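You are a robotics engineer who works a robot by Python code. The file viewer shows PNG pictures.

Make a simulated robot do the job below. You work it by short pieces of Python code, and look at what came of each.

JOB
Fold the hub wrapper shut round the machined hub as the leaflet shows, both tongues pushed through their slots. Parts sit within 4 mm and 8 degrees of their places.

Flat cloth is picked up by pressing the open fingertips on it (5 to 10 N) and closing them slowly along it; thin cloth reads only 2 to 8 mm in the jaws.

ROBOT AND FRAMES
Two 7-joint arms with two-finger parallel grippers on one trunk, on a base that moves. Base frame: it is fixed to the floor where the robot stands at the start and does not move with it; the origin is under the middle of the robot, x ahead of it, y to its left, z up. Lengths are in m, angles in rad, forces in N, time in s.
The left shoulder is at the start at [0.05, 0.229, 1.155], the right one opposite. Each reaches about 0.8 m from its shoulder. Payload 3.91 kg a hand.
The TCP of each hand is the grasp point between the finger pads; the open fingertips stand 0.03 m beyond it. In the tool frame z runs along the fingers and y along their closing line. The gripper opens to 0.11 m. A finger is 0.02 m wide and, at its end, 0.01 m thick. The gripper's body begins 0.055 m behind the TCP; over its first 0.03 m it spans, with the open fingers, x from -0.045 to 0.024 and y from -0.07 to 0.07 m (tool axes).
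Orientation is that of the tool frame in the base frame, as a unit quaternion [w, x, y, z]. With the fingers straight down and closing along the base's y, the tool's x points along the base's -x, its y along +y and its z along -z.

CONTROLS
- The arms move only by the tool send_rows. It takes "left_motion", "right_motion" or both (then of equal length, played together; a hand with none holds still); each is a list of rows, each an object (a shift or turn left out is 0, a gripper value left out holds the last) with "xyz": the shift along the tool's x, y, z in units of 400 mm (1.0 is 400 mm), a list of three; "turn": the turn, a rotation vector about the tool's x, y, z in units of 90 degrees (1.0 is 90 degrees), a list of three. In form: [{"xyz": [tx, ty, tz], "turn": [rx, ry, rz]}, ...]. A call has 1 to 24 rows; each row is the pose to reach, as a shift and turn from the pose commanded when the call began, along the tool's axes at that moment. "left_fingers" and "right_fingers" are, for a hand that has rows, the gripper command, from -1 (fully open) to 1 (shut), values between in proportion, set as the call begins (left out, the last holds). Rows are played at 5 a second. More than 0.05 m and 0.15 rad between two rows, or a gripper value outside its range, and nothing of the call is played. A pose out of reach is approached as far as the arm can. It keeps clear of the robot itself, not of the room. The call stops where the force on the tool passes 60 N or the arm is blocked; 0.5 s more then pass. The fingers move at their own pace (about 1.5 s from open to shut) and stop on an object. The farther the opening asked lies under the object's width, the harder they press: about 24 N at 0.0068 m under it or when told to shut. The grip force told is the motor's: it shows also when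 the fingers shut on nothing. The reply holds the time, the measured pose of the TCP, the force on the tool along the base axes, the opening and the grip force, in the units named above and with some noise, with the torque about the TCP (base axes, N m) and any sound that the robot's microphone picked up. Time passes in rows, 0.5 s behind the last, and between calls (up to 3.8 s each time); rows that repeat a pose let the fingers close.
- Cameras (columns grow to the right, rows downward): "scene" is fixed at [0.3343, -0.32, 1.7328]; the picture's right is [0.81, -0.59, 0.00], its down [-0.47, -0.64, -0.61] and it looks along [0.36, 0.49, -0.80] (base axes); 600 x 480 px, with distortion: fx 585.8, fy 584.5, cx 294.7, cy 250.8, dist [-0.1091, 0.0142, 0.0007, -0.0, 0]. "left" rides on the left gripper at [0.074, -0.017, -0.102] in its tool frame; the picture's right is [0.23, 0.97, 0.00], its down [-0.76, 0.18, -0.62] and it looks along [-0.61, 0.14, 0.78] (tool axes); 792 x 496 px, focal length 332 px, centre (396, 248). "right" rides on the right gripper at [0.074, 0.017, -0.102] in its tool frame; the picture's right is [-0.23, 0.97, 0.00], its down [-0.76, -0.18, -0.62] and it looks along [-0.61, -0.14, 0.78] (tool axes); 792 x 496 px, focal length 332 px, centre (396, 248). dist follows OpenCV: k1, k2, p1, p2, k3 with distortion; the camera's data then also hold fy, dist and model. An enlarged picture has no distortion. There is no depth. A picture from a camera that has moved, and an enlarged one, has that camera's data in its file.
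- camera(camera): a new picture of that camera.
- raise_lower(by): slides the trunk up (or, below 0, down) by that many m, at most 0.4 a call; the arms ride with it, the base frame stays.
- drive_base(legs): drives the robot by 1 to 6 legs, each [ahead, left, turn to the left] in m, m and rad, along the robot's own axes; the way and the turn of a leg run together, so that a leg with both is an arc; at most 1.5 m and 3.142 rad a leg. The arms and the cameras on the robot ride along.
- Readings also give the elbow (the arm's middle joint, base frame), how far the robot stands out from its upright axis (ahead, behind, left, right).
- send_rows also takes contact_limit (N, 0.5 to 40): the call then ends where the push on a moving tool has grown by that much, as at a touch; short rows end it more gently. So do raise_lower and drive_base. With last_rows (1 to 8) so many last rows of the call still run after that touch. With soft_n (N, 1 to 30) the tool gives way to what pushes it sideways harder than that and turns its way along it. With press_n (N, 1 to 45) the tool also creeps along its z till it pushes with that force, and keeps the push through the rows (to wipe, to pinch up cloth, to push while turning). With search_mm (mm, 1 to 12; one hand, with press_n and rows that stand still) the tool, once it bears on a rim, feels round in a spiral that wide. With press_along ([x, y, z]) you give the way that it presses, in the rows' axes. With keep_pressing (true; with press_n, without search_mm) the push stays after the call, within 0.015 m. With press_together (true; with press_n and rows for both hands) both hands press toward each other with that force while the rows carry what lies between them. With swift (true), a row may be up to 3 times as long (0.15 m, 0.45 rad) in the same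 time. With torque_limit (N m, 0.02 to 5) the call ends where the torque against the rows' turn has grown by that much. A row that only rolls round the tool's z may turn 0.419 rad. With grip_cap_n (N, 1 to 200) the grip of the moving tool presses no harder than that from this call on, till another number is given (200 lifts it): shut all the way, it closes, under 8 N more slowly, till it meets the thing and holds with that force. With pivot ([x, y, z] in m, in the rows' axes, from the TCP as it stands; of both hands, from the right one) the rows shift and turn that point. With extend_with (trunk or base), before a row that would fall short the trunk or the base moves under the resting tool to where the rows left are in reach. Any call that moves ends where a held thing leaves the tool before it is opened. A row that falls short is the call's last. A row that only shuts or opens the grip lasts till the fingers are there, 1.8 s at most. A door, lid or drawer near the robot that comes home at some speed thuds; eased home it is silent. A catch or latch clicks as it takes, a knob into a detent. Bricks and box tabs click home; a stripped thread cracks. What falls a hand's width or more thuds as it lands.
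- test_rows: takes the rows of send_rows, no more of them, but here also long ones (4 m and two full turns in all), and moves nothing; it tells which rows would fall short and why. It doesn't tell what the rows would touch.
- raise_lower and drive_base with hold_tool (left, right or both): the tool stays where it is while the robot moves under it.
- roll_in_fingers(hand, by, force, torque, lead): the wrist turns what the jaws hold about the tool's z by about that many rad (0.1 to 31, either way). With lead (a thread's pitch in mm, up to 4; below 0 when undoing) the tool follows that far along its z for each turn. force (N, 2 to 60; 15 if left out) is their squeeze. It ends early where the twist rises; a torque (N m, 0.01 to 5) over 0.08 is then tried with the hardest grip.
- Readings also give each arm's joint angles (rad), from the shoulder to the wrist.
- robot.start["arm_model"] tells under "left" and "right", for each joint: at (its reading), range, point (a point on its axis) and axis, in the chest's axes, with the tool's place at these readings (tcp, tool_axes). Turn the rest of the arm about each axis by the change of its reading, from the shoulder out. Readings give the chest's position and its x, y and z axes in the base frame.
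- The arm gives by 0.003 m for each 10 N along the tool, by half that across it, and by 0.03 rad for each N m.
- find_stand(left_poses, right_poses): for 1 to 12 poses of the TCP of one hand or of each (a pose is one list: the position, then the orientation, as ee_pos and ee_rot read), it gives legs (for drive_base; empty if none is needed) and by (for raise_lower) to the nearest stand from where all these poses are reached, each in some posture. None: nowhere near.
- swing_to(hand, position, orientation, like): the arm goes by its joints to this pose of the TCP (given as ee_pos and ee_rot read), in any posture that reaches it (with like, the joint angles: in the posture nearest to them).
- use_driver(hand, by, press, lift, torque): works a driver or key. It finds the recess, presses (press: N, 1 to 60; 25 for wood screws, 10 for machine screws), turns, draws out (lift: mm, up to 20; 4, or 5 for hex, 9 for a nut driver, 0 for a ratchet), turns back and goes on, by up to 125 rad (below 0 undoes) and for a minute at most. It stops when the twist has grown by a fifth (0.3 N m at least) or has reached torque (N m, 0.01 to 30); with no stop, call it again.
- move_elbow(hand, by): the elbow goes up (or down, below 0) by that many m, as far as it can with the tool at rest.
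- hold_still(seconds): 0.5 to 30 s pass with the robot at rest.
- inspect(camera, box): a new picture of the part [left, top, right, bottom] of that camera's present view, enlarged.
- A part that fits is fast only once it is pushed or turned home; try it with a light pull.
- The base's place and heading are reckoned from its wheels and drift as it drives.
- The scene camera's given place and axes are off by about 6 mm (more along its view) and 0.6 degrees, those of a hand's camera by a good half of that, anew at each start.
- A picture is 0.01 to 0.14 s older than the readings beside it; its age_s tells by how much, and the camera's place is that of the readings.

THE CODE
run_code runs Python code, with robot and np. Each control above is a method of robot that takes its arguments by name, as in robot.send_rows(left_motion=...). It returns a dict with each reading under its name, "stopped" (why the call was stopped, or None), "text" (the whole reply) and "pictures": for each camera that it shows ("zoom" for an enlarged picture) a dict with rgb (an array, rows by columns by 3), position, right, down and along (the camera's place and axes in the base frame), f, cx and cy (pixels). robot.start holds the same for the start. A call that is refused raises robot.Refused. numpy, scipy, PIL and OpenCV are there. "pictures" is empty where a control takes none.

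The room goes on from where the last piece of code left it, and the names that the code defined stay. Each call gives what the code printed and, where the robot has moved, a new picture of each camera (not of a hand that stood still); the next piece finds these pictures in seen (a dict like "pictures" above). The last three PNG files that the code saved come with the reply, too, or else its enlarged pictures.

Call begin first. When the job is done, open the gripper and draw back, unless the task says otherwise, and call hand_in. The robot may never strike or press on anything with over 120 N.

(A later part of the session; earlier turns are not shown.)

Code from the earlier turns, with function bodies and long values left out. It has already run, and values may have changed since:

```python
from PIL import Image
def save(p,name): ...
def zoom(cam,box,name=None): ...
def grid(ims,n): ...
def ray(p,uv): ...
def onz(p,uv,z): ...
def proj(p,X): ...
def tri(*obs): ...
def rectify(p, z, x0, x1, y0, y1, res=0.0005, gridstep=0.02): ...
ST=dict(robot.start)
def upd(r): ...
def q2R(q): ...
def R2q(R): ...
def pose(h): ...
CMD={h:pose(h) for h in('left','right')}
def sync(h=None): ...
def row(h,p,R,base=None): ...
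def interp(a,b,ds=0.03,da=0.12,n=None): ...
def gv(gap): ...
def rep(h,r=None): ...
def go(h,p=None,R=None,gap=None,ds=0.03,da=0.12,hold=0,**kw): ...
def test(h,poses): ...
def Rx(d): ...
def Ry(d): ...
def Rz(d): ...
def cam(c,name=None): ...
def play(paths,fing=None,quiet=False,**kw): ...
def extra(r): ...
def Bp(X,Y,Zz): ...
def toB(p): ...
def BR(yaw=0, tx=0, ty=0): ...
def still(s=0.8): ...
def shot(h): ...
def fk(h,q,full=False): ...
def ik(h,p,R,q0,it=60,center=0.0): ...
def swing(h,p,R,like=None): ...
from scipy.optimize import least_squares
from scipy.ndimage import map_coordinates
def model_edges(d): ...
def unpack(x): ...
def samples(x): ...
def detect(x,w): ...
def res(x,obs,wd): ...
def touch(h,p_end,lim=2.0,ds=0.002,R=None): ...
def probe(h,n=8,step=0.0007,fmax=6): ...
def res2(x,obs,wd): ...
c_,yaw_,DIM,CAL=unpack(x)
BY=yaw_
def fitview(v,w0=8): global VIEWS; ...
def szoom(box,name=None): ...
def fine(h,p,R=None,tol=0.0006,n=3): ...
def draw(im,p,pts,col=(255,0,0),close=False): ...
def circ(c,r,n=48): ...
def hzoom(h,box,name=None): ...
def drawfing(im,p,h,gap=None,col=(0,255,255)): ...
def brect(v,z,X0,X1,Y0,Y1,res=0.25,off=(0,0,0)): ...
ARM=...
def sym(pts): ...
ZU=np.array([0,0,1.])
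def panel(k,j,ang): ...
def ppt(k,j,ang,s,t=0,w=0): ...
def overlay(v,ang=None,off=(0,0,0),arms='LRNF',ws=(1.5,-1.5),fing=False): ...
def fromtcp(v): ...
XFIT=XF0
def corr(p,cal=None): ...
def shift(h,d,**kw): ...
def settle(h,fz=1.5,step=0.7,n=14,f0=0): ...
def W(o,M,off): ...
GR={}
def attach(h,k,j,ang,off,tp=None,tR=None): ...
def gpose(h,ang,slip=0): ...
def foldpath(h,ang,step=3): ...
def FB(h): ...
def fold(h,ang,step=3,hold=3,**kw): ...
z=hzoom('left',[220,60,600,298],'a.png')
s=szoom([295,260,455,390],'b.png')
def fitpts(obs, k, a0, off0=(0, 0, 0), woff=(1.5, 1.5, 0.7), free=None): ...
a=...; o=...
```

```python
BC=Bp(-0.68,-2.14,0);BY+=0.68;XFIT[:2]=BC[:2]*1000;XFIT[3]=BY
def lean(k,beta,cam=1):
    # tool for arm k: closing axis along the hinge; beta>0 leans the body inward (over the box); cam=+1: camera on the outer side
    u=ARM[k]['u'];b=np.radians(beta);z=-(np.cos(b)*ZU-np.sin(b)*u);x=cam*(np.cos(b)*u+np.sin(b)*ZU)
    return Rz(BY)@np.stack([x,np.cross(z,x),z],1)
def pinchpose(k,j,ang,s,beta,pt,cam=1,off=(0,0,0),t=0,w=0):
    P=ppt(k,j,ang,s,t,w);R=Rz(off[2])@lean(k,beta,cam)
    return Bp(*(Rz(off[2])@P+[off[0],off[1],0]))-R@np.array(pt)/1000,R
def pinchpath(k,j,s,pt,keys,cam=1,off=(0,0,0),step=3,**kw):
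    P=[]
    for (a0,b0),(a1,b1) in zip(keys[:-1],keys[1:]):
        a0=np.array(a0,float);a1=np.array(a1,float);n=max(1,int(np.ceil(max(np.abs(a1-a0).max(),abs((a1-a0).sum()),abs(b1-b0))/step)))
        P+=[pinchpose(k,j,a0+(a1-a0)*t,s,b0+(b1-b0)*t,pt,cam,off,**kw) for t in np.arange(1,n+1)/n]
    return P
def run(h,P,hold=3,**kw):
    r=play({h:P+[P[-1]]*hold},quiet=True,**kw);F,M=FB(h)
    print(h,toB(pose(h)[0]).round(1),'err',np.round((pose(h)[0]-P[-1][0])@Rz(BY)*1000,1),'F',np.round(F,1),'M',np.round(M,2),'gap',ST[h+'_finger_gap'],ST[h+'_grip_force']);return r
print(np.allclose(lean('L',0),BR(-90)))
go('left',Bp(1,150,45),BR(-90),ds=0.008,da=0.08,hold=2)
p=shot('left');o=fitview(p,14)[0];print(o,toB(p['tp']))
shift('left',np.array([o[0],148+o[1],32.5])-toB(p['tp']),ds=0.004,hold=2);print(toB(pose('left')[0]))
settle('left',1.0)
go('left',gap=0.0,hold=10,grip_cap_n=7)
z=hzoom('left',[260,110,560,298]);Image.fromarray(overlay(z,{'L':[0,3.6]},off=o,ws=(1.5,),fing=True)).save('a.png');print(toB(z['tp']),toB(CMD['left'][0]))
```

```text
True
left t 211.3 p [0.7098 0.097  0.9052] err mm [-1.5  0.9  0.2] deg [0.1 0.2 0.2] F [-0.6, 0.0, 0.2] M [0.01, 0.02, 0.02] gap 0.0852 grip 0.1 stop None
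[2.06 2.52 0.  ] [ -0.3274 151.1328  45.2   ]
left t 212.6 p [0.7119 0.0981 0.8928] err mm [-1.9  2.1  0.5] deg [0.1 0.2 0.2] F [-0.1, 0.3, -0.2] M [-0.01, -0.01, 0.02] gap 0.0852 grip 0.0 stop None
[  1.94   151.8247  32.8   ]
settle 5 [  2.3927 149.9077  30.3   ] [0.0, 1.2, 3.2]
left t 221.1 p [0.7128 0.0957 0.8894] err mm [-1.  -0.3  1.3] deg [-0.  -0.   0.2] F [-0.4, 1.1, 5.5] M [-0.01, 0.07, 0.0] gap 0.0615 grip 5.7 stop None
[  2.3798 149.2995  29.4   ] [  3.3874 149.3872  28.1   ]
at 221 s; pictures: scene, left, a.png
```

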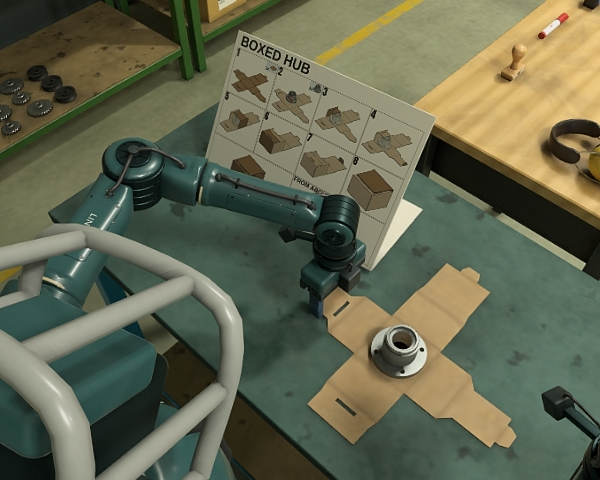

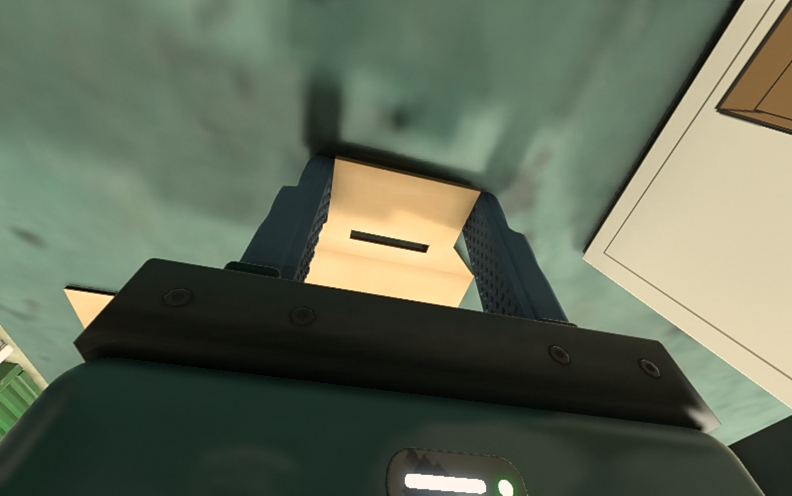

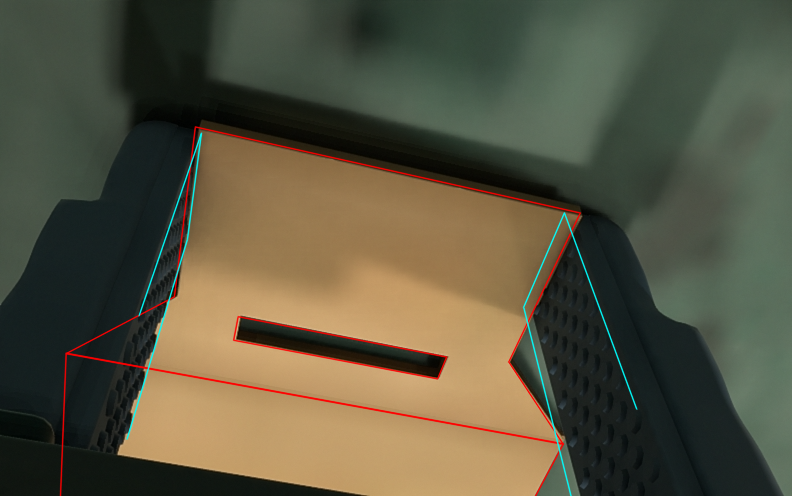

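```python
OFF=(2.0,1.5,0);PT=(3,0,25.5)
run('left',pinchpath('L',1,41,PT,[([0,3.6],0),([2,8],6),([3,35],30)],off=OFF))
z1=hzoom('left',[260,110,560,298])
run('left',pinchpath('L',1,41,PT,[([3,35],30),([3,50],25),([3,70],15)],off=OFF))
z=hzoom('left',[260,110,560,298]);Image.fromarray(grid([overlay(z1,{'L':[3,35]},off=OFF,ws=(1.5,),fing=True),overlay(z,{'L':[3,70]},off=OFF,ws=(1.5,-1.5),fing=True)],1)).save('a.png')
s=szoom([295,260,455,390],'b.png')
```

```text
left [  0.5 129.2  51.2] err [-1.5  1.5  0.8] F [-0.8  2.3  0.4] M [ 0.01  0.06 -0.03] gap 0.0615 6.2
left [  1.8 116.3  68.7] err [-0.2  3.1  1.1] F [-1.1  3.3  0.7] M [ 0.1   0.   -0.06] gap 0.0613 5.7
at 228 s; pictures: scene, left, a.png, b.png
```

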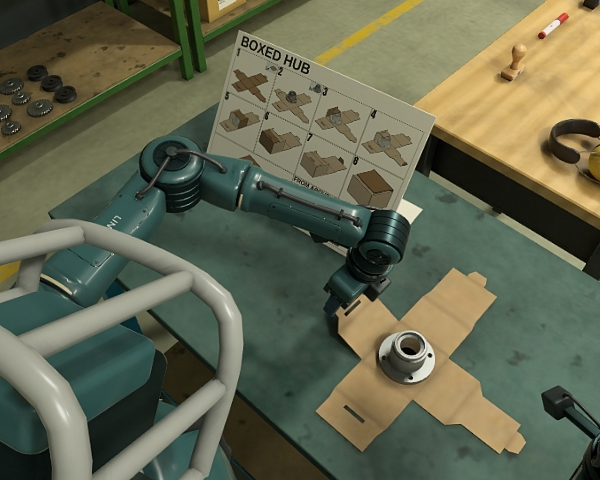

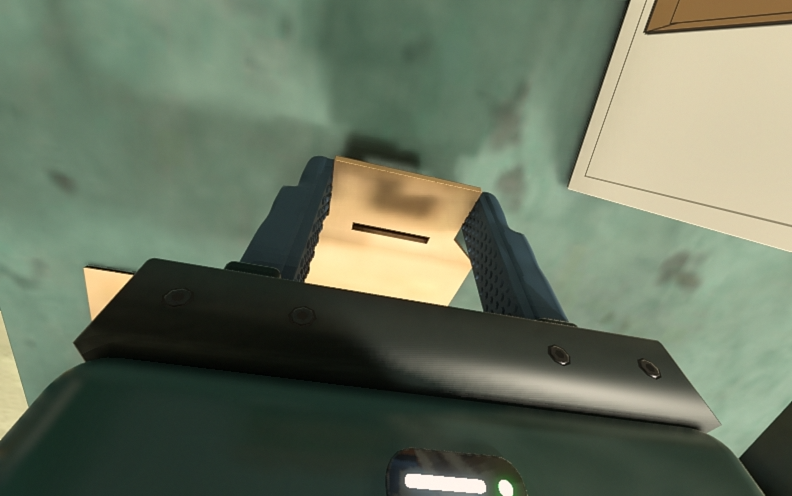

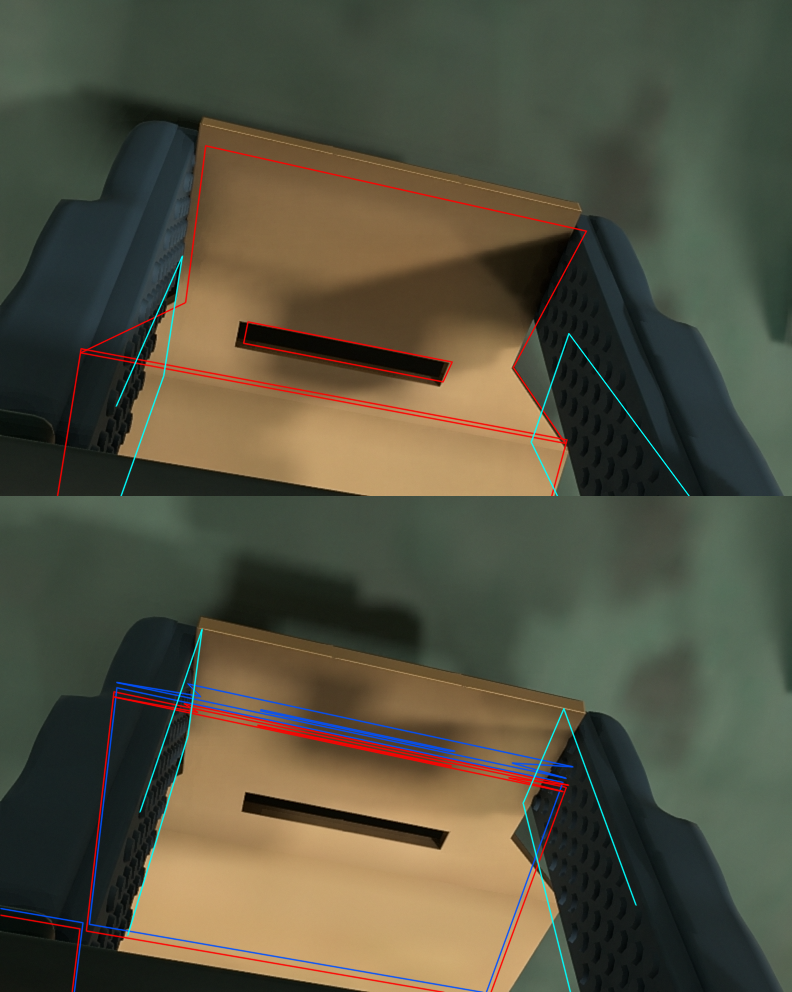

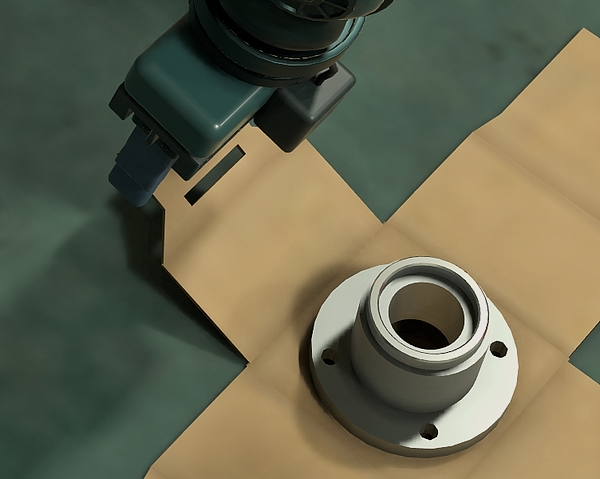

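```python
def cardmask(im):
    im=im.astype(int);return (im[...,0]-im[...,1]>12)&(im[...,1]-im[...,2]>12)
def flat_edges(arms):
    E=model_edges(DIM);m=(E[:,0]+E[:,1])/2;lab=np.where(m[:,1]>53,'L',np.where(m[:,1]<-53,'R',np.where(m[:,0]<0,'N','F')))
    return E[np.isin(lab,list(arms))]
def edgeobs(q,im,P,Pt,Pn,w):
    u=proj(q,P);ut=proj(q,Pt)-u;un=proj(q,Pn)-u
    n=np.c_[ut[:,1],-ut[:,0]];n/=np.linalg.norm(n,axis=1)[:,None];n*=np.sign((n*un).sum(1))[:,None]
    s=np.arange(-w,w+.01,.25);U=u[:,None,:]+s[None,:,None]*n[:,None,:];H,Wd=im.shape[:2]
    Rr,G,Bb=[map_coordinates(im[...,c],[U[...,1],U[...,0]],order=1) for c in range(3)]
    g=-(Rr[:,4:]-Rr[:,:-4]);idx=[];pt=[];nn=[]
    for i in range(len(u)):
        if not(w+2<u[i,0]<Wd-w-2 and w+2<u[i,1]<H-w-2): continue
        k=np.argmax(g[i]*np.exp(-(s[2:-2]/(1.2*w))**2))+2
        if k<8 or k>len(s)-9: continue
        a,b=k-8,k+8
        if Rr[i,a]-G[i,a]<15 or G[i,b]-Rr[i,b]<1 or Bb[i,b]>G[i,b]-1 or Rr[i,a]-Rr[i,b]<35: continue
        gg=np.maximum(g[i,k-7:k+4],0)**2;so=(gg*s[k-5:k+6]).sum()/gg.sum()
        idx.append(i);pt.append(u[i]+so*n[i]);nn.append(n[i])
    return np.array(idx,int),np.array(pt).reshape(-1,2),np.array(nn).reshape(-1,2)
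def locate(v,arms,o0=(0,0,0),ws=(30,16,8,5,4),verbose=True):
    E=flat_edges(arms);P=[];T=[]
    for a,b in E:
        L=np.linalg.norm(b-a);n=max(1,int(L/5))
        for t in (np.arange(n)+1)/(n+1): P.append(a+(b-a)*t);T.append((b-a)/L)
    P=np.array(P);T=np.array(T);q=corr(v);im=v['rgb'].astype(float);o=np.array(o0,float)
    f=lambda P,o:(np.c_[P,np.full(len(P),3.)]@Rz(o[2]).T+[o[0],o[1],0])@Rz(BY).T/1000+BC
    for w in ws:
        i,pt,n=edgeobs(q,im,f(P,o),f(P+T,o),f(P+np.c_[T[:,1],-T[:,0]],o),w);oo=o.copy()
        s=least_squares(lambda y:np.r_[((np.atleast_2d(proj(q,f(P[i],y)))-pt)*n).sum(1),(y-oo)*0.05],o,loss='soft_l1',f_scale=0.6);o=s.x
    if verbose: print('locate',v['cam'],np.round(o,2),'res',round(float(np.median(np.abs(s.fun))),2),'n',len(i),'of',len(P))
    return o
def rebase(o):
    global BC,BY
    BC=Bp(o[0],o[1],0);BY=BY+o[2];print('box at',BC,round(BY,2))
def sfull(name=None,box=(290,240,550,460)): return szoom(list(box),name)
def drawfing(im,p,h,gap=None,col=(0,255,255)):
    tp,tR=p['tp'],p['tR'];g=p.get('gap',ST[h+'_finger_gap'])/2
    for s in(-1,1): draw(im,p,[tp+tR@np.array([a,s*g,b]) for a,b in[(-.01,-.02),(-.01,.03),(.01,.03),(.01,-.02)]],col)
BC0=np.array([0.7393,-0.0498,0.86]);BY0=10.0
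S=sfull();o=locate(S,'RNF',(0,-17,0));rebase(o)
a,o=fitpts([(s,(0,58.3,49.2,1.5),(163,263)),(s,(1,11,19.4,1.5),(190,205)),(s,(1,11,-19.4,1.5),(246,153)),(s,(1,18.4,30.9,1.5),(163,209))],'L',[25,0],woff=(.3,.3,.1))
a2,o2=fitpts([(z,(1,51.6,30.9,1.5),(200,133)),(z,(1,51.6,-30.9,1.5),(585,217)),(z,(1,11,19.4,1.5),(242,315)),(z,(1,11,-19.4,1.5),(442,353)),(z,(1,0,-49.2,1.5),(559,411)),(z,(1,18.4,-30.9,1.5),(511,341))],'L',a,woff=(2,2,.5))
Image.fromarray(overlay(z,{'L':a2},off=o2,ws=(1.5,),fing=True)).save('a.png');Image.fromarray(overlay(s,{'L':a},ws=(1.5,))).save('b.png')
```

```text
locate scene [  0.37 -15.8    0.32] res 0.11 n 226 of 228
box at [ 0.7414 -0.0669  0.86  ] 11.0
ang [24.6  0.3] off [ 0.   0.1 -0. ] res px [ 0.8  2.3  0.5  0.2 -1.3 -0.3  0.3 -0.1]
ang [22.3  7.2] off [ 2.4  1.9 -0.1] res px [-0.1 -0.7 -0.4  0.5  1.1  0.1 -1.4  0.2  2.4 -0.5 -0.8  0.5]
at 228 s; pictures: a.png, b.png
```

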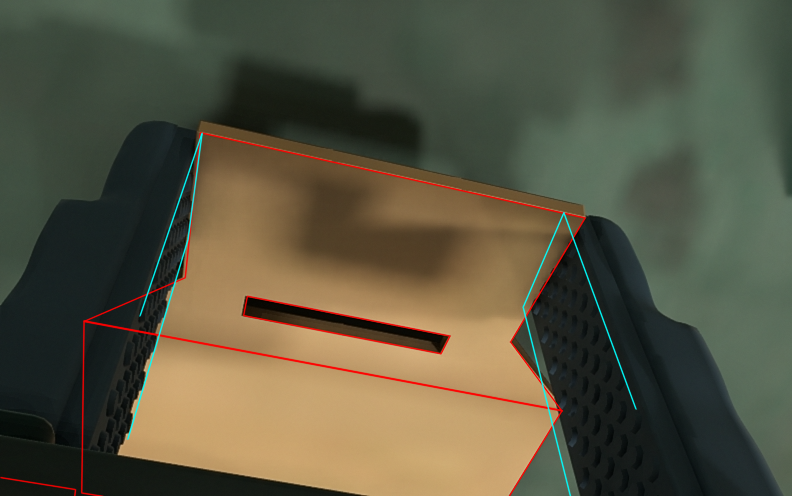

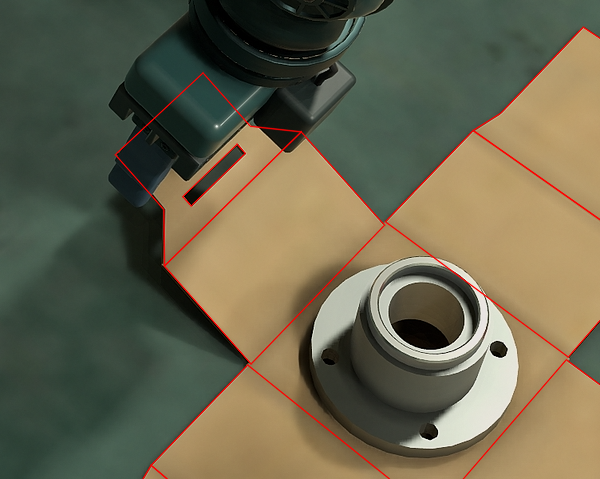

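```python
def boxpts(x0,x1,y0,y1,z0,z1,st=8):
    g=[np.linspace(a,b,max(2,int((b-a)/st)+1)) for a,b in((x0,x1),(y0,y1),(z0,z1))]
    P=np.stack(np.meshgrid(*g,indexing='ij'),-1).reshape(-1,3)
    m=(P[:,0]==x0)|(P[:,0]==x1)|(P[:,1]==y0)|(P[:,1]==y1)|(P[:,2]==z0)|(P[:,2]==z1);return P[m]
def grip_pts(h,gap):
    g=gap*500;cy=-17 if h=='left' else 17
    wr=np.array([[48*np.cos(a),48*np.sin(a),zz] for a in np.linspace(0,6.28,24) for zz in np.arange(-240,-129,12)])
    return {'fing':np.vstack([boxpts(-10,10,g,g+10,10,30,4),boxpts(-10,10,-g-10,-g,10,30,4),boxpts(-10,10,g,g+16,-55,10,5),boxpts(-10,10,-g-16,-g,-55,10,5)]),
      'body':np.vstack([boxpts(-45,24,-70,70,-85,-55),boxpts(-55,30,-60,60,-130,-85)]),'cam':boxpts(50,100,cy-25,cy+25,-135,-88),'wrist':wr}
def clear(h,P,gap=0.062,boxh=None):
    out={}
    for nm,pts in grip_pts(h,gap).items():
        t=hb=1e9
        for p,R in P:
            X=toB(p+pts@R.T/1000);t=min(t,X[:,2].min())
            if boxh: d=np.sqrt(np.maximum(np.abs(X[:,0])-53,0)**2+np.maximum(np.abs(X[:,1])-53,0)**2+np.maximum(X[:,2]-boxh,0)**2)
            else:
                r=np.hypot(X[:,0],X[:,1]);d=np.minimum(np.hypot(np.maximum(r-29,0),np.maximum(X[:,2]-55,0)),np.hypot(np.maximum(r-45,0),np.maximum(X[:,2]-15,0)))
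            hb=min(hb,d.min())
        out[nm]=(round(float(t)),round(float(hb)))
    print('clear (table,hub)',out)
attach('left','L',1,a2,o2)
P=foldpath('left',[2,58]);clear('left',P);test('left',P[::max(1,len(P)//10)]+[P[-1]])
```

```text
TCP in panel [44.2296  0.5726 26.8121]
clear (table,hub) {'fing': (27, 52), 'body': (62, 12), 'cam': (153, 111), 'wrist': (114, 59)}
every row is in reach
at 228 s; pictures: scene
```

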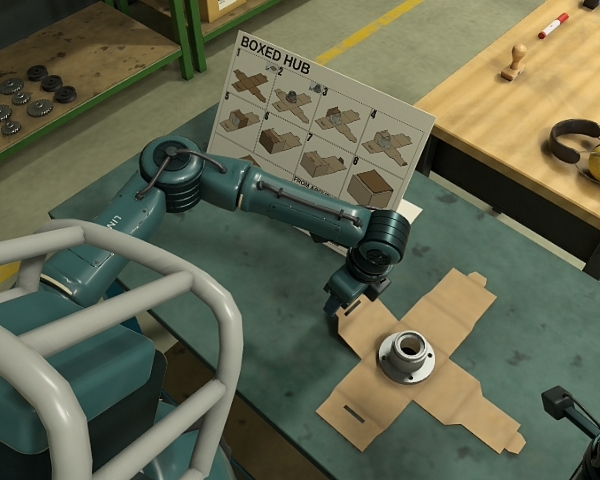

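```python
def shot(h):
    r=robot.camera(camera=h);p=dict(r['pictures'][h]);p['cam']=h
    if h!='scene': p['tp'],p['tR']=pose(h);p['gap']=ST[h+'_finger_gap']
    return p
def hzoom(h,box,name=None):
    p=dict(zoom(h,box,name));p['cam']=h;p['tp'],p['tR']=pose(h);p['gap']=ST[h+'_finger_gap'];return p
go('left',gap=0.0,hold=3,grip_cap_n=15,quiet=True)
fold('left',[12,30],2.5);fold('left',[2,58],2.5,hold=5)
z1=hzoom('left',[240,90,580,303]);s1=szoom([300,265,460,395])
go('left',gap=0.085,hold=6);still(1.0)
z=hzoom('left',[240,90,580,303]);s=szoom([300,265,460,395])
Image.fromarray(grid([overlay(z1,{'L':[2,58]},off=o2,ws=(1.5,)),z['rgb']],1)).save('a.png');Image.fromarray(grid([overlay(s1,{'L':[2,58]},ws=(1.5,)),s['rgb']],2)).save('b.png')
```

```text
left [12, 30] err [-0.3  1.6  1.1] F [ 0.2 -3.6  0.1] M [-0.25 -0.03  0.07] gap 0.061 13.8
left [2, 58] err [-2.3  1.7  0.6] F [-0.1  2.3  1. ] M [ 0.1  -0.02  0.  ] gap 0.061 14.0
left t 236.8 p [0.7203 0.042  0.9156] err mm [-2.2  0.5  0.4] deg [0.2 0.2 0.4] F [0.2, -0.1, -0.1] M [-0.03, -0.01, -0.01] gap 0.085 grip 0.1 stop None
at 238 s; pictures: scene, left, a.png, b.png
```

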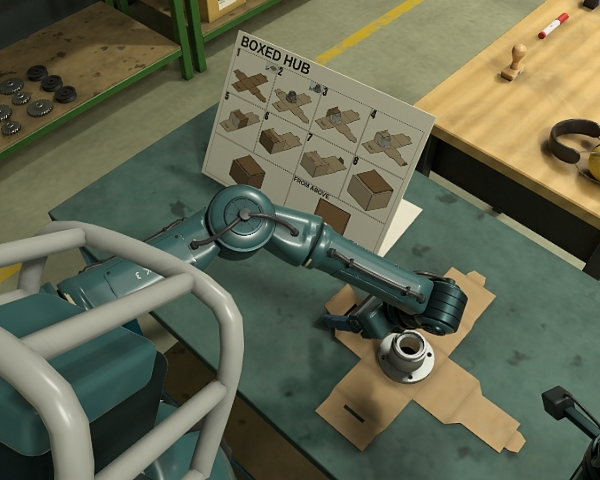

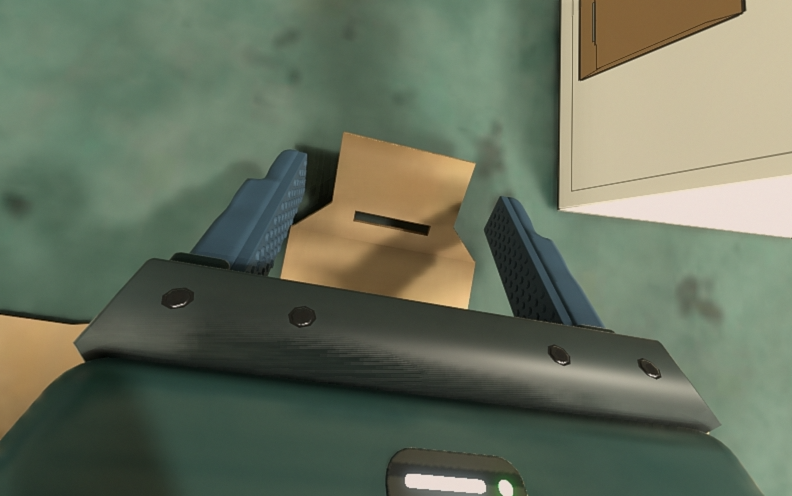

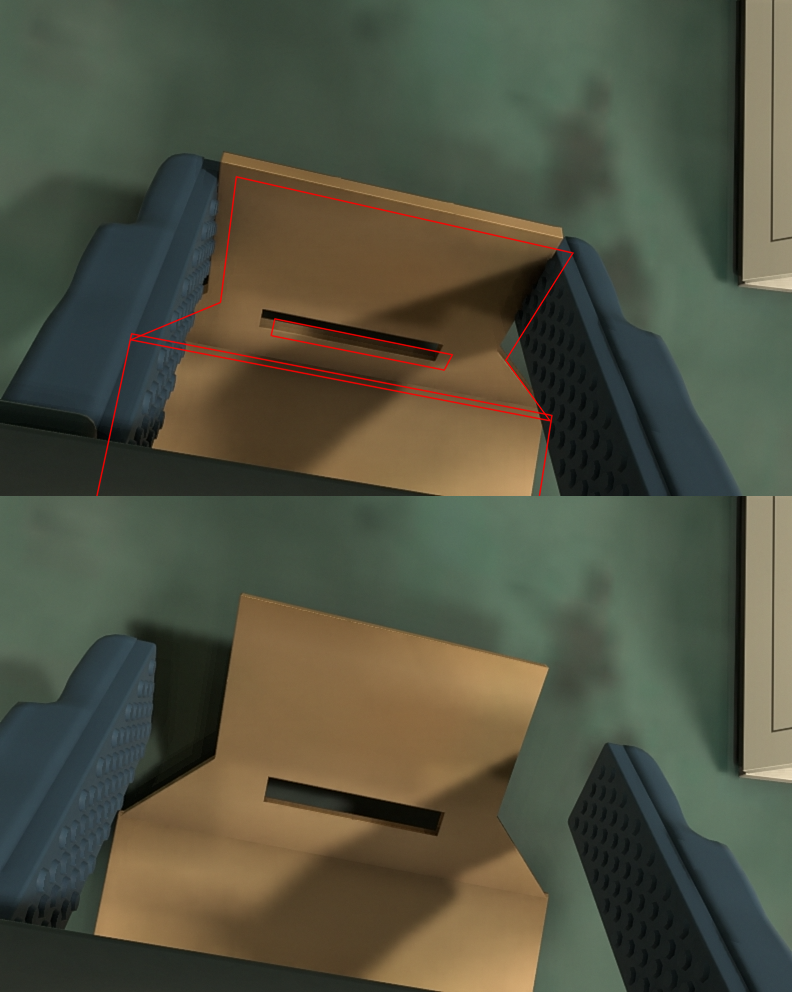

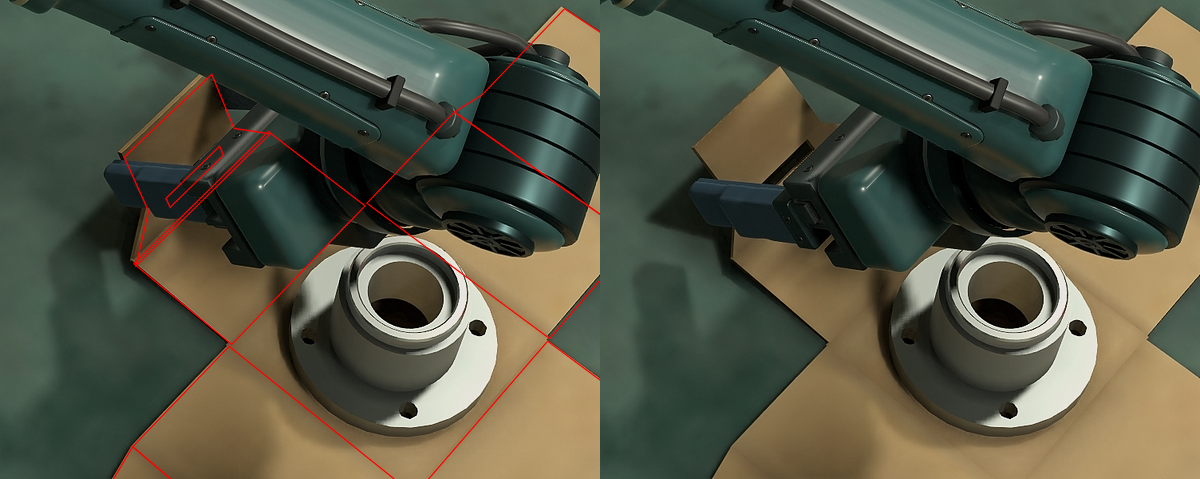

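```python
o=locate(s,'RNF',ws=(8,5,4))
a,o_=fitpts([(s,(0,58.3,49.2,1.5),(133,258)),(s,(1,51.6,30.9,1.5),(95,147)),(s,(1,51.6,-30.9,1.5),(183,67))],'L',[5,25],o,woff=(.3,.3,.1))
a2,o2=fitpts([(z,(1,51.6,30.9,1.5),(242,99)),(z,(1,51.6,-30.9,1.5),(549,171)),(z,(1,0,49.2,1.5),(119,316)),(z,(1,0,-49.2,1.5),(548,400)),(z,(1,18.4,-30.9,1.5),(497,321)),(z,(1,18.4,30.9,1.5),(215,261))],'L',a,woff=(2,2,.5))
print(panel('L',1,a2)[0])
```

```text
locate scene [0.22 1.25 0.25] res 0.16 n 36 of 228
ang [ 5.3 32.5] off [0.3 1.2 0.2] res px [-0.7  1.   0.6  0.1 -0.7 -1.6]
ang [ 4.2 33. ] off [0.4 4.3 0.1] res px [-1.4 -0.6  0.8  0.8  0.6  3.6 -1.7  1.9  0.  -3.1  0.9 -1.3]
[  0.     109.1434   5.7701]
at 238 s; pictures: none, as the robot has not moved
```

```python
rebase(o_)
aL=[4.5,33]
go('left',CMD['left'][0]+[0,0,0.03],ds=0.01,quiet=True)
pre=pinchpose('L',1,aL,40,-45,(0,0,48),off=(1,2,0))
P=interp(CMD['left'],pinchpose('L',1,aL,40,0,(0,0,55),off=(1,2,0)),0.02,0.1);P+=interp(P[-1],pre,0.02,0.1)
clear('left',P,0.085);test('left',P)
run('left',P);print(ST['left_joint angles'])
z=hzoom('left',[240,90,580,303]);Image.fromarray(overlay(z,{'L':aL},off=(1,2,0),ws=(1.5,-1.5),fing=True)).save('a.png')
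```

```text
box at [ 0.7415 -0.0657  0.86  ] 11.24
clear (table,hub) {'fing': (36, 81), 'body': (86, 46), 'cam': (56, 146), 'wrist': (124, 101)}
every row is in reach
left [ -0.7 177.6  65.5] err [-1.7  0.8  1.1] F [ 0.1  0.7 -0.3] M [ 0.02 -0.   -0.01] gap 0.085 0.1
[1.342, 0.894, -1.52, 1.588, 2.112, -0.983, -1.1]
at 243 s; pictures: scene, left, a.png
```

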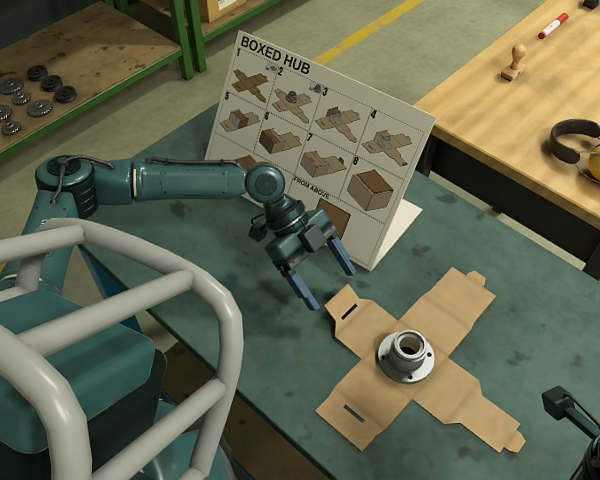

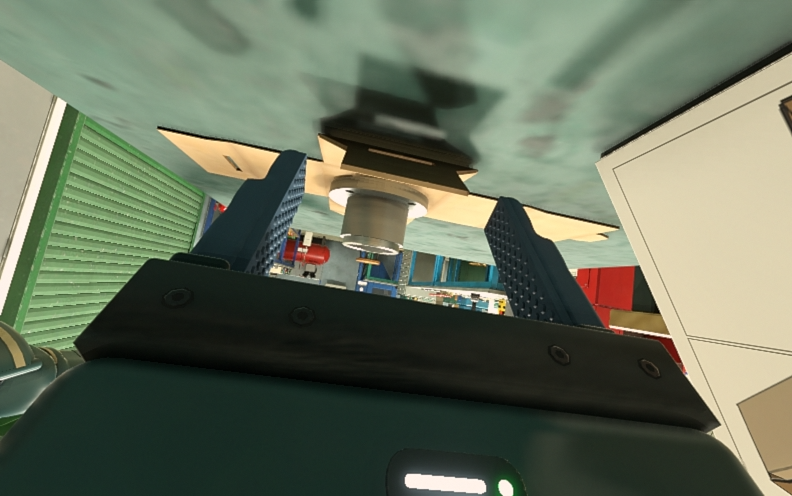

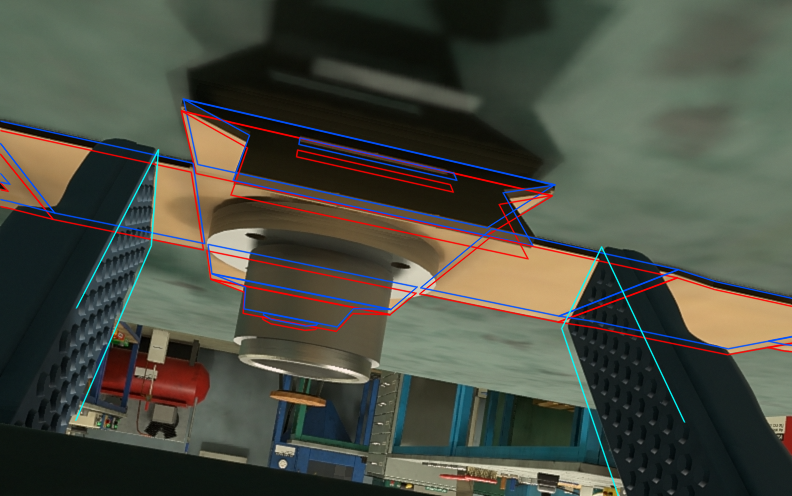

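```python
aL=[4.5,30.5];OFF=(0,2,0)
g=pinchpose('L',1,aL,40,-45,(0,0,18),off=(1.2,2,0));clear('left',[g],0.085)
run('left',interp(CMD['left'],g,0.006))
go('left',gap=0.0,hold=8,grip_cap_n=15)
z1=hzoom('left',[240,90,580,303])
attach('left','L',1,aL,(1.2,2,0),*CMD['left'])
P=foldpath('left',[4,115]);clear('left',P);test('left',P[::3])
for a in([4,55],[4,85],[4,105]):
    r=fold('left',a,3)
    if r.get('short'): break
z=hzoom('left',[240,90,580,303]);s=szoom([300,265,460,395])
Image.fromarray(grid([overlay(z1,{'L':aL},off=OFF),overlay(z,{'L':a},off=OFF)],1)).save('a.png');Image.fromarray(overlay(s,{'L':a})).save('b.png')
```

```text
clear (table,hub) {'fing': (13, 91), 'body': (64, 146), 'cam': (33, 216), 'wrist': (101, 219)}
left [ -0.3 157.1  43.6] err [-1.5  0.4  1.9] F [-0.3  0.5  0.9] M [-0.01  0.02 -0.01] gap 0.085 0.0
left t 247.7 p [0.7108 0.0883 0.9036] err mm [-1.3  0.1  1.9] deg [ 0.  -0.   0.2] F [-0.4, -1.1, -0.8] M [-0.01, -0.01, -0.01] gap 0.0609 grip 12.7 stop None
TCP in panel [57.7265 -0.      3.1257]
clear (table,hub) {'fing': (15, 36), 'body': (69, 14), 'cam': (42, 105), 'wrist': (110, 73)}
every row is in reach
left [4, 55] err [-1.3  1.4  0.4] F [-0.3  0.8  2. ] M [-0.09 -0.01 -0.06] gap 0.0609 12.5
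left [4, 85] err [-0.1  0.3  1.4] F [-1.3  2.   1.7] M [ 0.1  -0.14 -0.01] gap 0.0609 13.2
left [4, 105] err [-1.1  0.7  1.8] F [ 3.2 -0.3  1.1] M [-0.04 -0.14  0.23] gap 0.0609 13.0
at 255 s; pictures: scene, left, a.png, b.png
```

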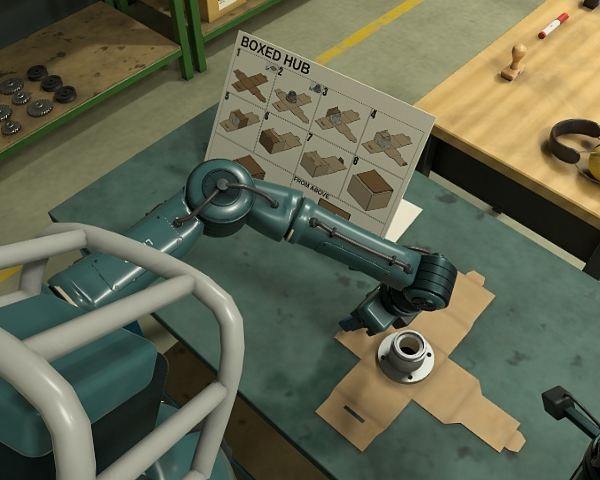

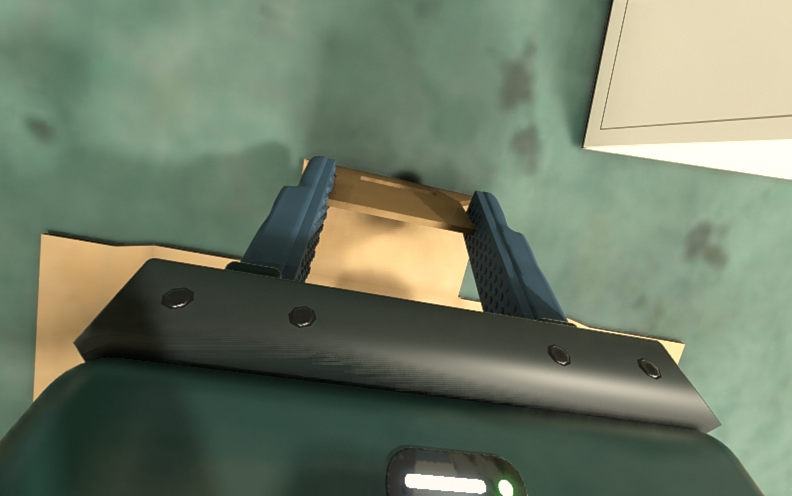

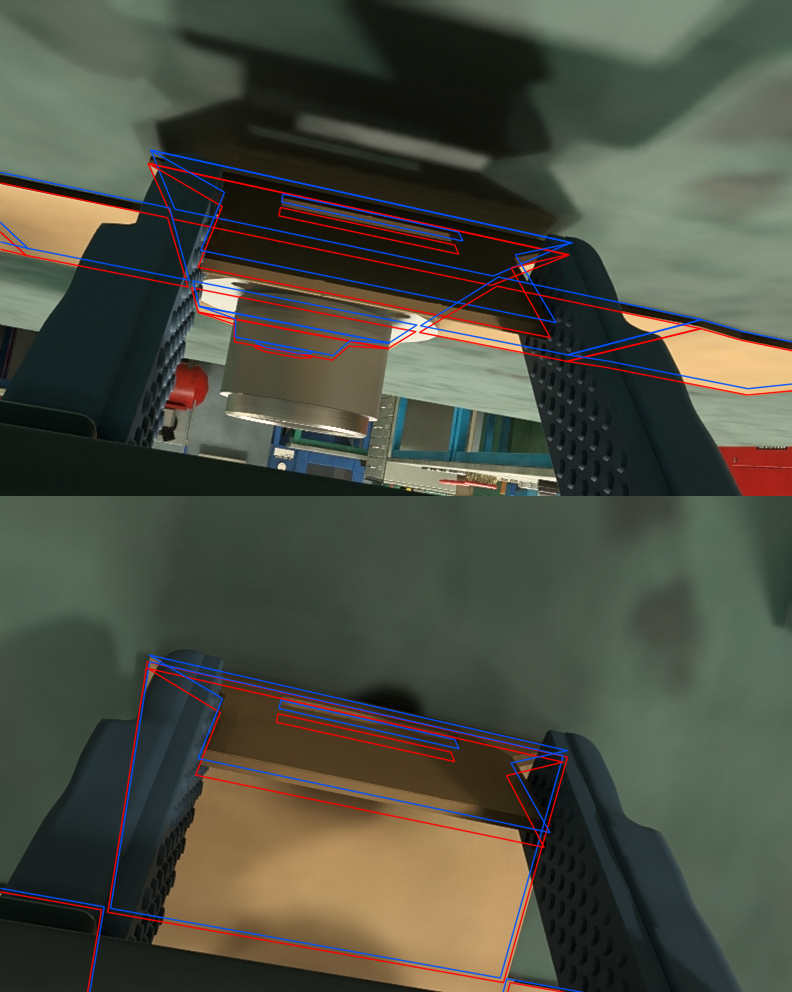

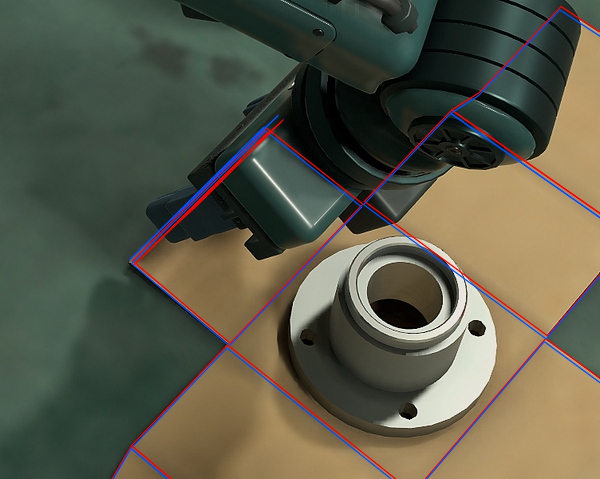

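```python
fold('left',[5,117],3,hold=8)
z1=hzoom('left',[240,90,580,303])
go('left',gap=0.085,hold=6);still(1.0)
z=hzoom('left',[240,90,580,303])
Image.fromarray(grid([overlay(z1,{'L':[5,115]},off=OFF),overlay(z,{'L':[5,90]},off=OFF)],1)).save('a.png')
```

```text
left [5, 117] err [-0.1 -0.3  2.1] F [-0.2 -2.6  0.2] M [-0.1  -0.12  0.  ] gap 0.0609 12.8
left t 259.7 p [0.7275 0.0104 0.9159] err mm [ 0.  -0.5  2. ] deg [0.2 0.2 0.2] F [0.3, -0.3, 0.5] M [-0.01, 0.01, -0.02] gap 0.0849 grip 0.0 stop None
at 261 s; pictures: scene, left, a.png
```

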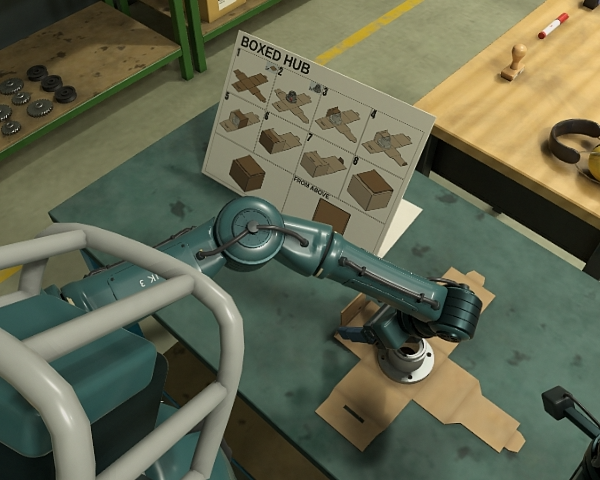

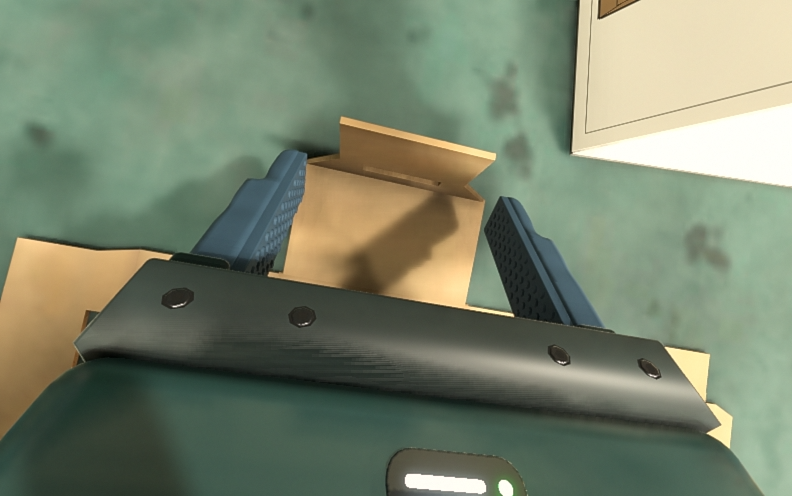

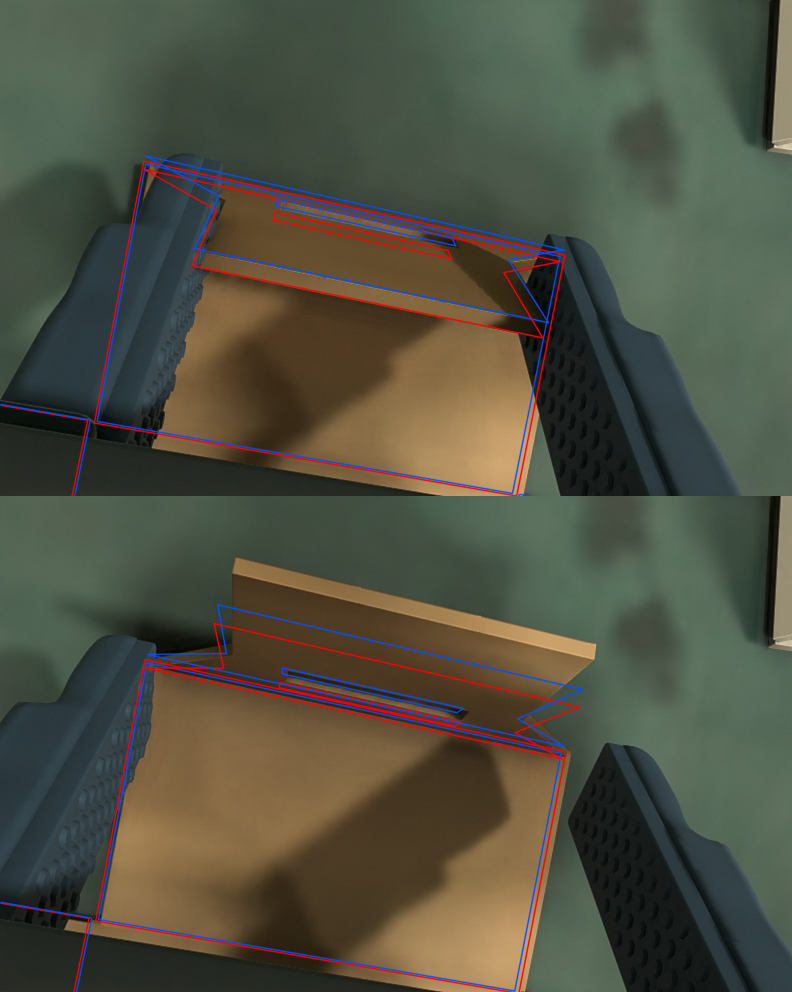

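```python
a2,o2=fitpts([(z,(1,51.6,30.9,1.5),(233,77)),(z,(1,51.6,-30.9,1.5),(595,163)),(z,(1,0,-49.2,1.5),(569,256)),(z,(0,0,49.2,1.5),(97,424))],'L',[5,80],OFF,woff=(1,1,.3))
still(10);zb=hzoom('left',[240,90,580,303]);Image.fromarray(overlay(zb,{'L':a2},off=o2)).save('a.png')
```

```text
ang [ 5.6 80.8] off [1.3 2.6 0. ] res px [-2.2 -0.4  0.4  0.2 -0.8  4.3  4.4 -1. ]
at 271 s; pictures: scene, a.png
```

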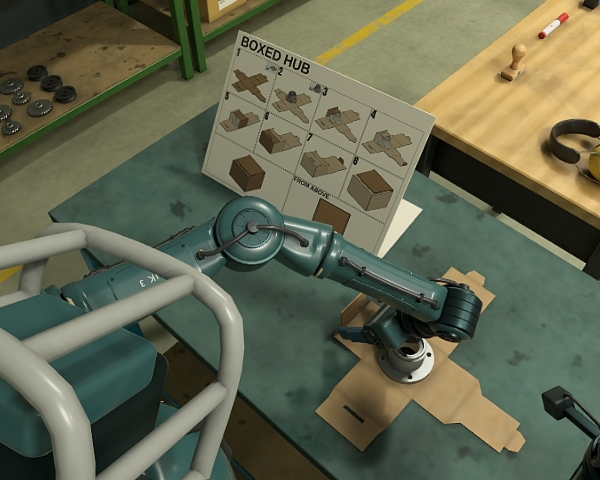

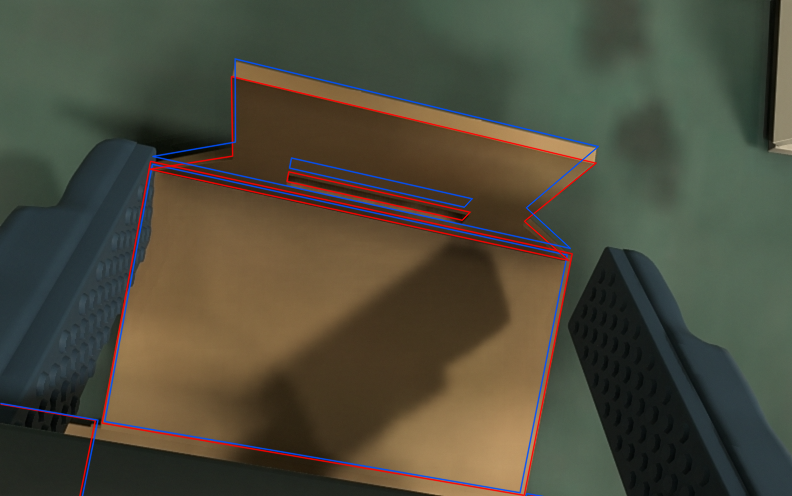

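```python
aL=[5.5,81];OFF=(1.2,2,0)
g=pinchpose('L',1,aL,36,-50,(0,0,25),off=OFF)
mid=pinchpose('L',1,aL,50,10,(0,0,30),off=OFF)
P=interp(CMD['left'],mid,0.012,0.1)+interp(mid,g,0.012,0.1);clear('left',P,0.085);test('left',P)
run('left',P)
z=hzoom('left',[240,90,580,303]);Image.fromarray(overlay(z,{'L':aL},off=OFF,fing=True)).save('a.png')
attach('left','L',1,aL,OFF,*CMD['left'])
P=foldpath('left',[5,127]);GR['left']['ang']=np.array([5,127.]);P+=foldpath('left',[60,92]);GR['left']['ang']=np.array([60,92.]);P+=foldpath('left',[92,86]);GR['left']['ang']=np.array(aL)
clear('left',P,0.061);test('left',P[::3])
```

```text
clear (table,hub) {'fing': (29, 47), 'body': (76, 22), 'cam': (39, 113), 'wrist': (107, 82)}
every row is in reach
left [ -0.8 133.8  59.5] err [-2.   1.4  0.4] F [ 0.6 -0.  -0.1] M [ 0.03  0.01 -0.01] gap 0.0849 0.1
TCP in panel [ 53.2089   0.     -18.1344]
clear (table,hub) {'fing': (28, 1), 'body': (80, 55), 'cam': (47, 124), 'wrist': (115, 133)}
left hand would fall short: row 16 (row 16: joint 2, 6 at its end (1 is at the shoulder); short by 0.004 m and 0.035 rad; no clear posture reaches the last pose from here; it does with the base 0.1 m ahead and 0.0 to the left; it does with the tool turned by [0.035, -0.192, -0.175] rad about the base axes; with extend_with the robot looks for a place from which the rows are in reach)
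at 275 s; pictures: scene, left, a.png
```

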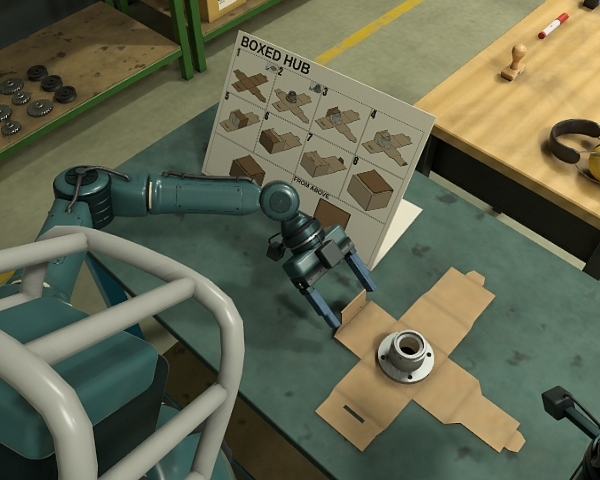

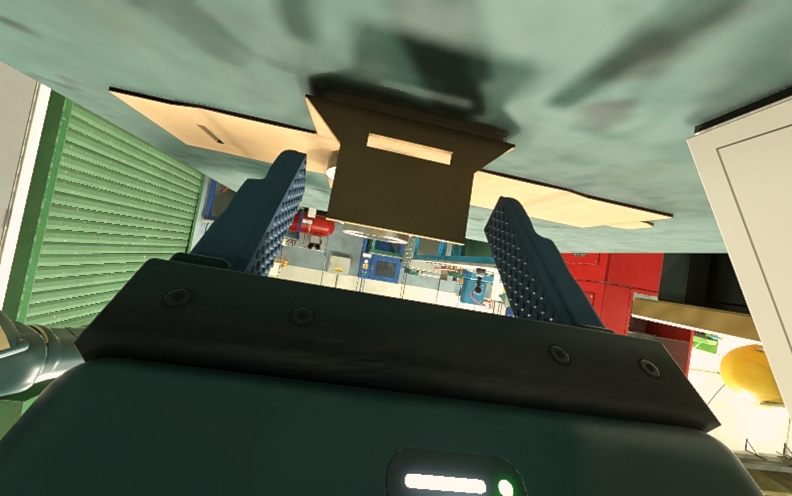

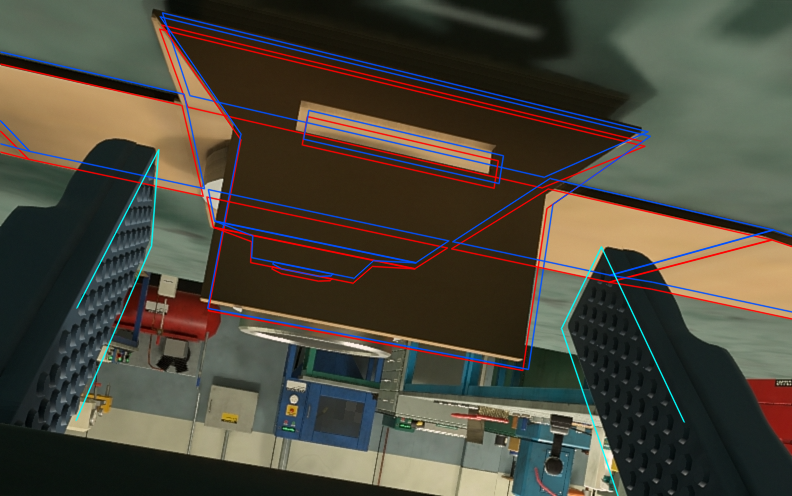

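```python
go('left',gap=0.0,hold=8,grip_cap_n=15)
attach('left','L',1,aL,(1.2,1.5,-0.0),*CMD['left'])
for a in([5,105],[5,128],[30,100],[60,90],[80,87]):
    r=fold('left',a,3)
    if a==[5,128]: z1=hzoom('left',[240,90,580,303])
    if r.get('short'): break
z=hzoom('left',[240,90,580,303]);s=szoom([300,265,460,395])
Image.fromarray(grid([overlay(z1,{'L':[5,128]},off=(0,1,0),arms='L'),overlay(z,{'L':a},off=(0,1,0),arms='L')],1)).save('a.png');Image.fromarray(overlay(s,{'L':a})).save('b.png')
```

```text
left t 277.9 p [0.7147 0.0653 0.9197] err mm [-2.1  0.9  0.6] deg [ 0.2 -0.2  0.3] F [-0.7, 0.9, 0.0] M [-0.02, 0.01, 0.0] gap 0.0612 grip 12.3 stop None
TCP in panel [ 53.2394  -0.     -18.6334]
left [5, 105] err [-0.2  0.4  1.4] F [-0.8 -0.5  1.1] M [-0.03 -0.22 -0.03] gap 0.0612 12.6
left [5, 128] err [-0.1  1.8  0.9] F [-0.2 -0.1  1.8] M [-0.05 -0.17 -0.01] gap 0.0612 12.8
left [30, 100] err [-0.3  0.2 -0.3] F [-1.3  2.  -0.8] M [ 0.16 -0.24  0.12] gap 0.0612 12.8
left [60, 90] err [-1.5  2.   0.8] F [-1.1  2.6  0.5] M [ 0.12 -0.19  0.  ] gap 0.0612 12.9
left [80, 87] err [-1.3  2.9  1.1] F [2.5 2.3 1.4] M [ 0.11 -0.11  0.02] gap 0.0612 12.4
at 290 s; pictures: scene, left, a.png, b.png
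```

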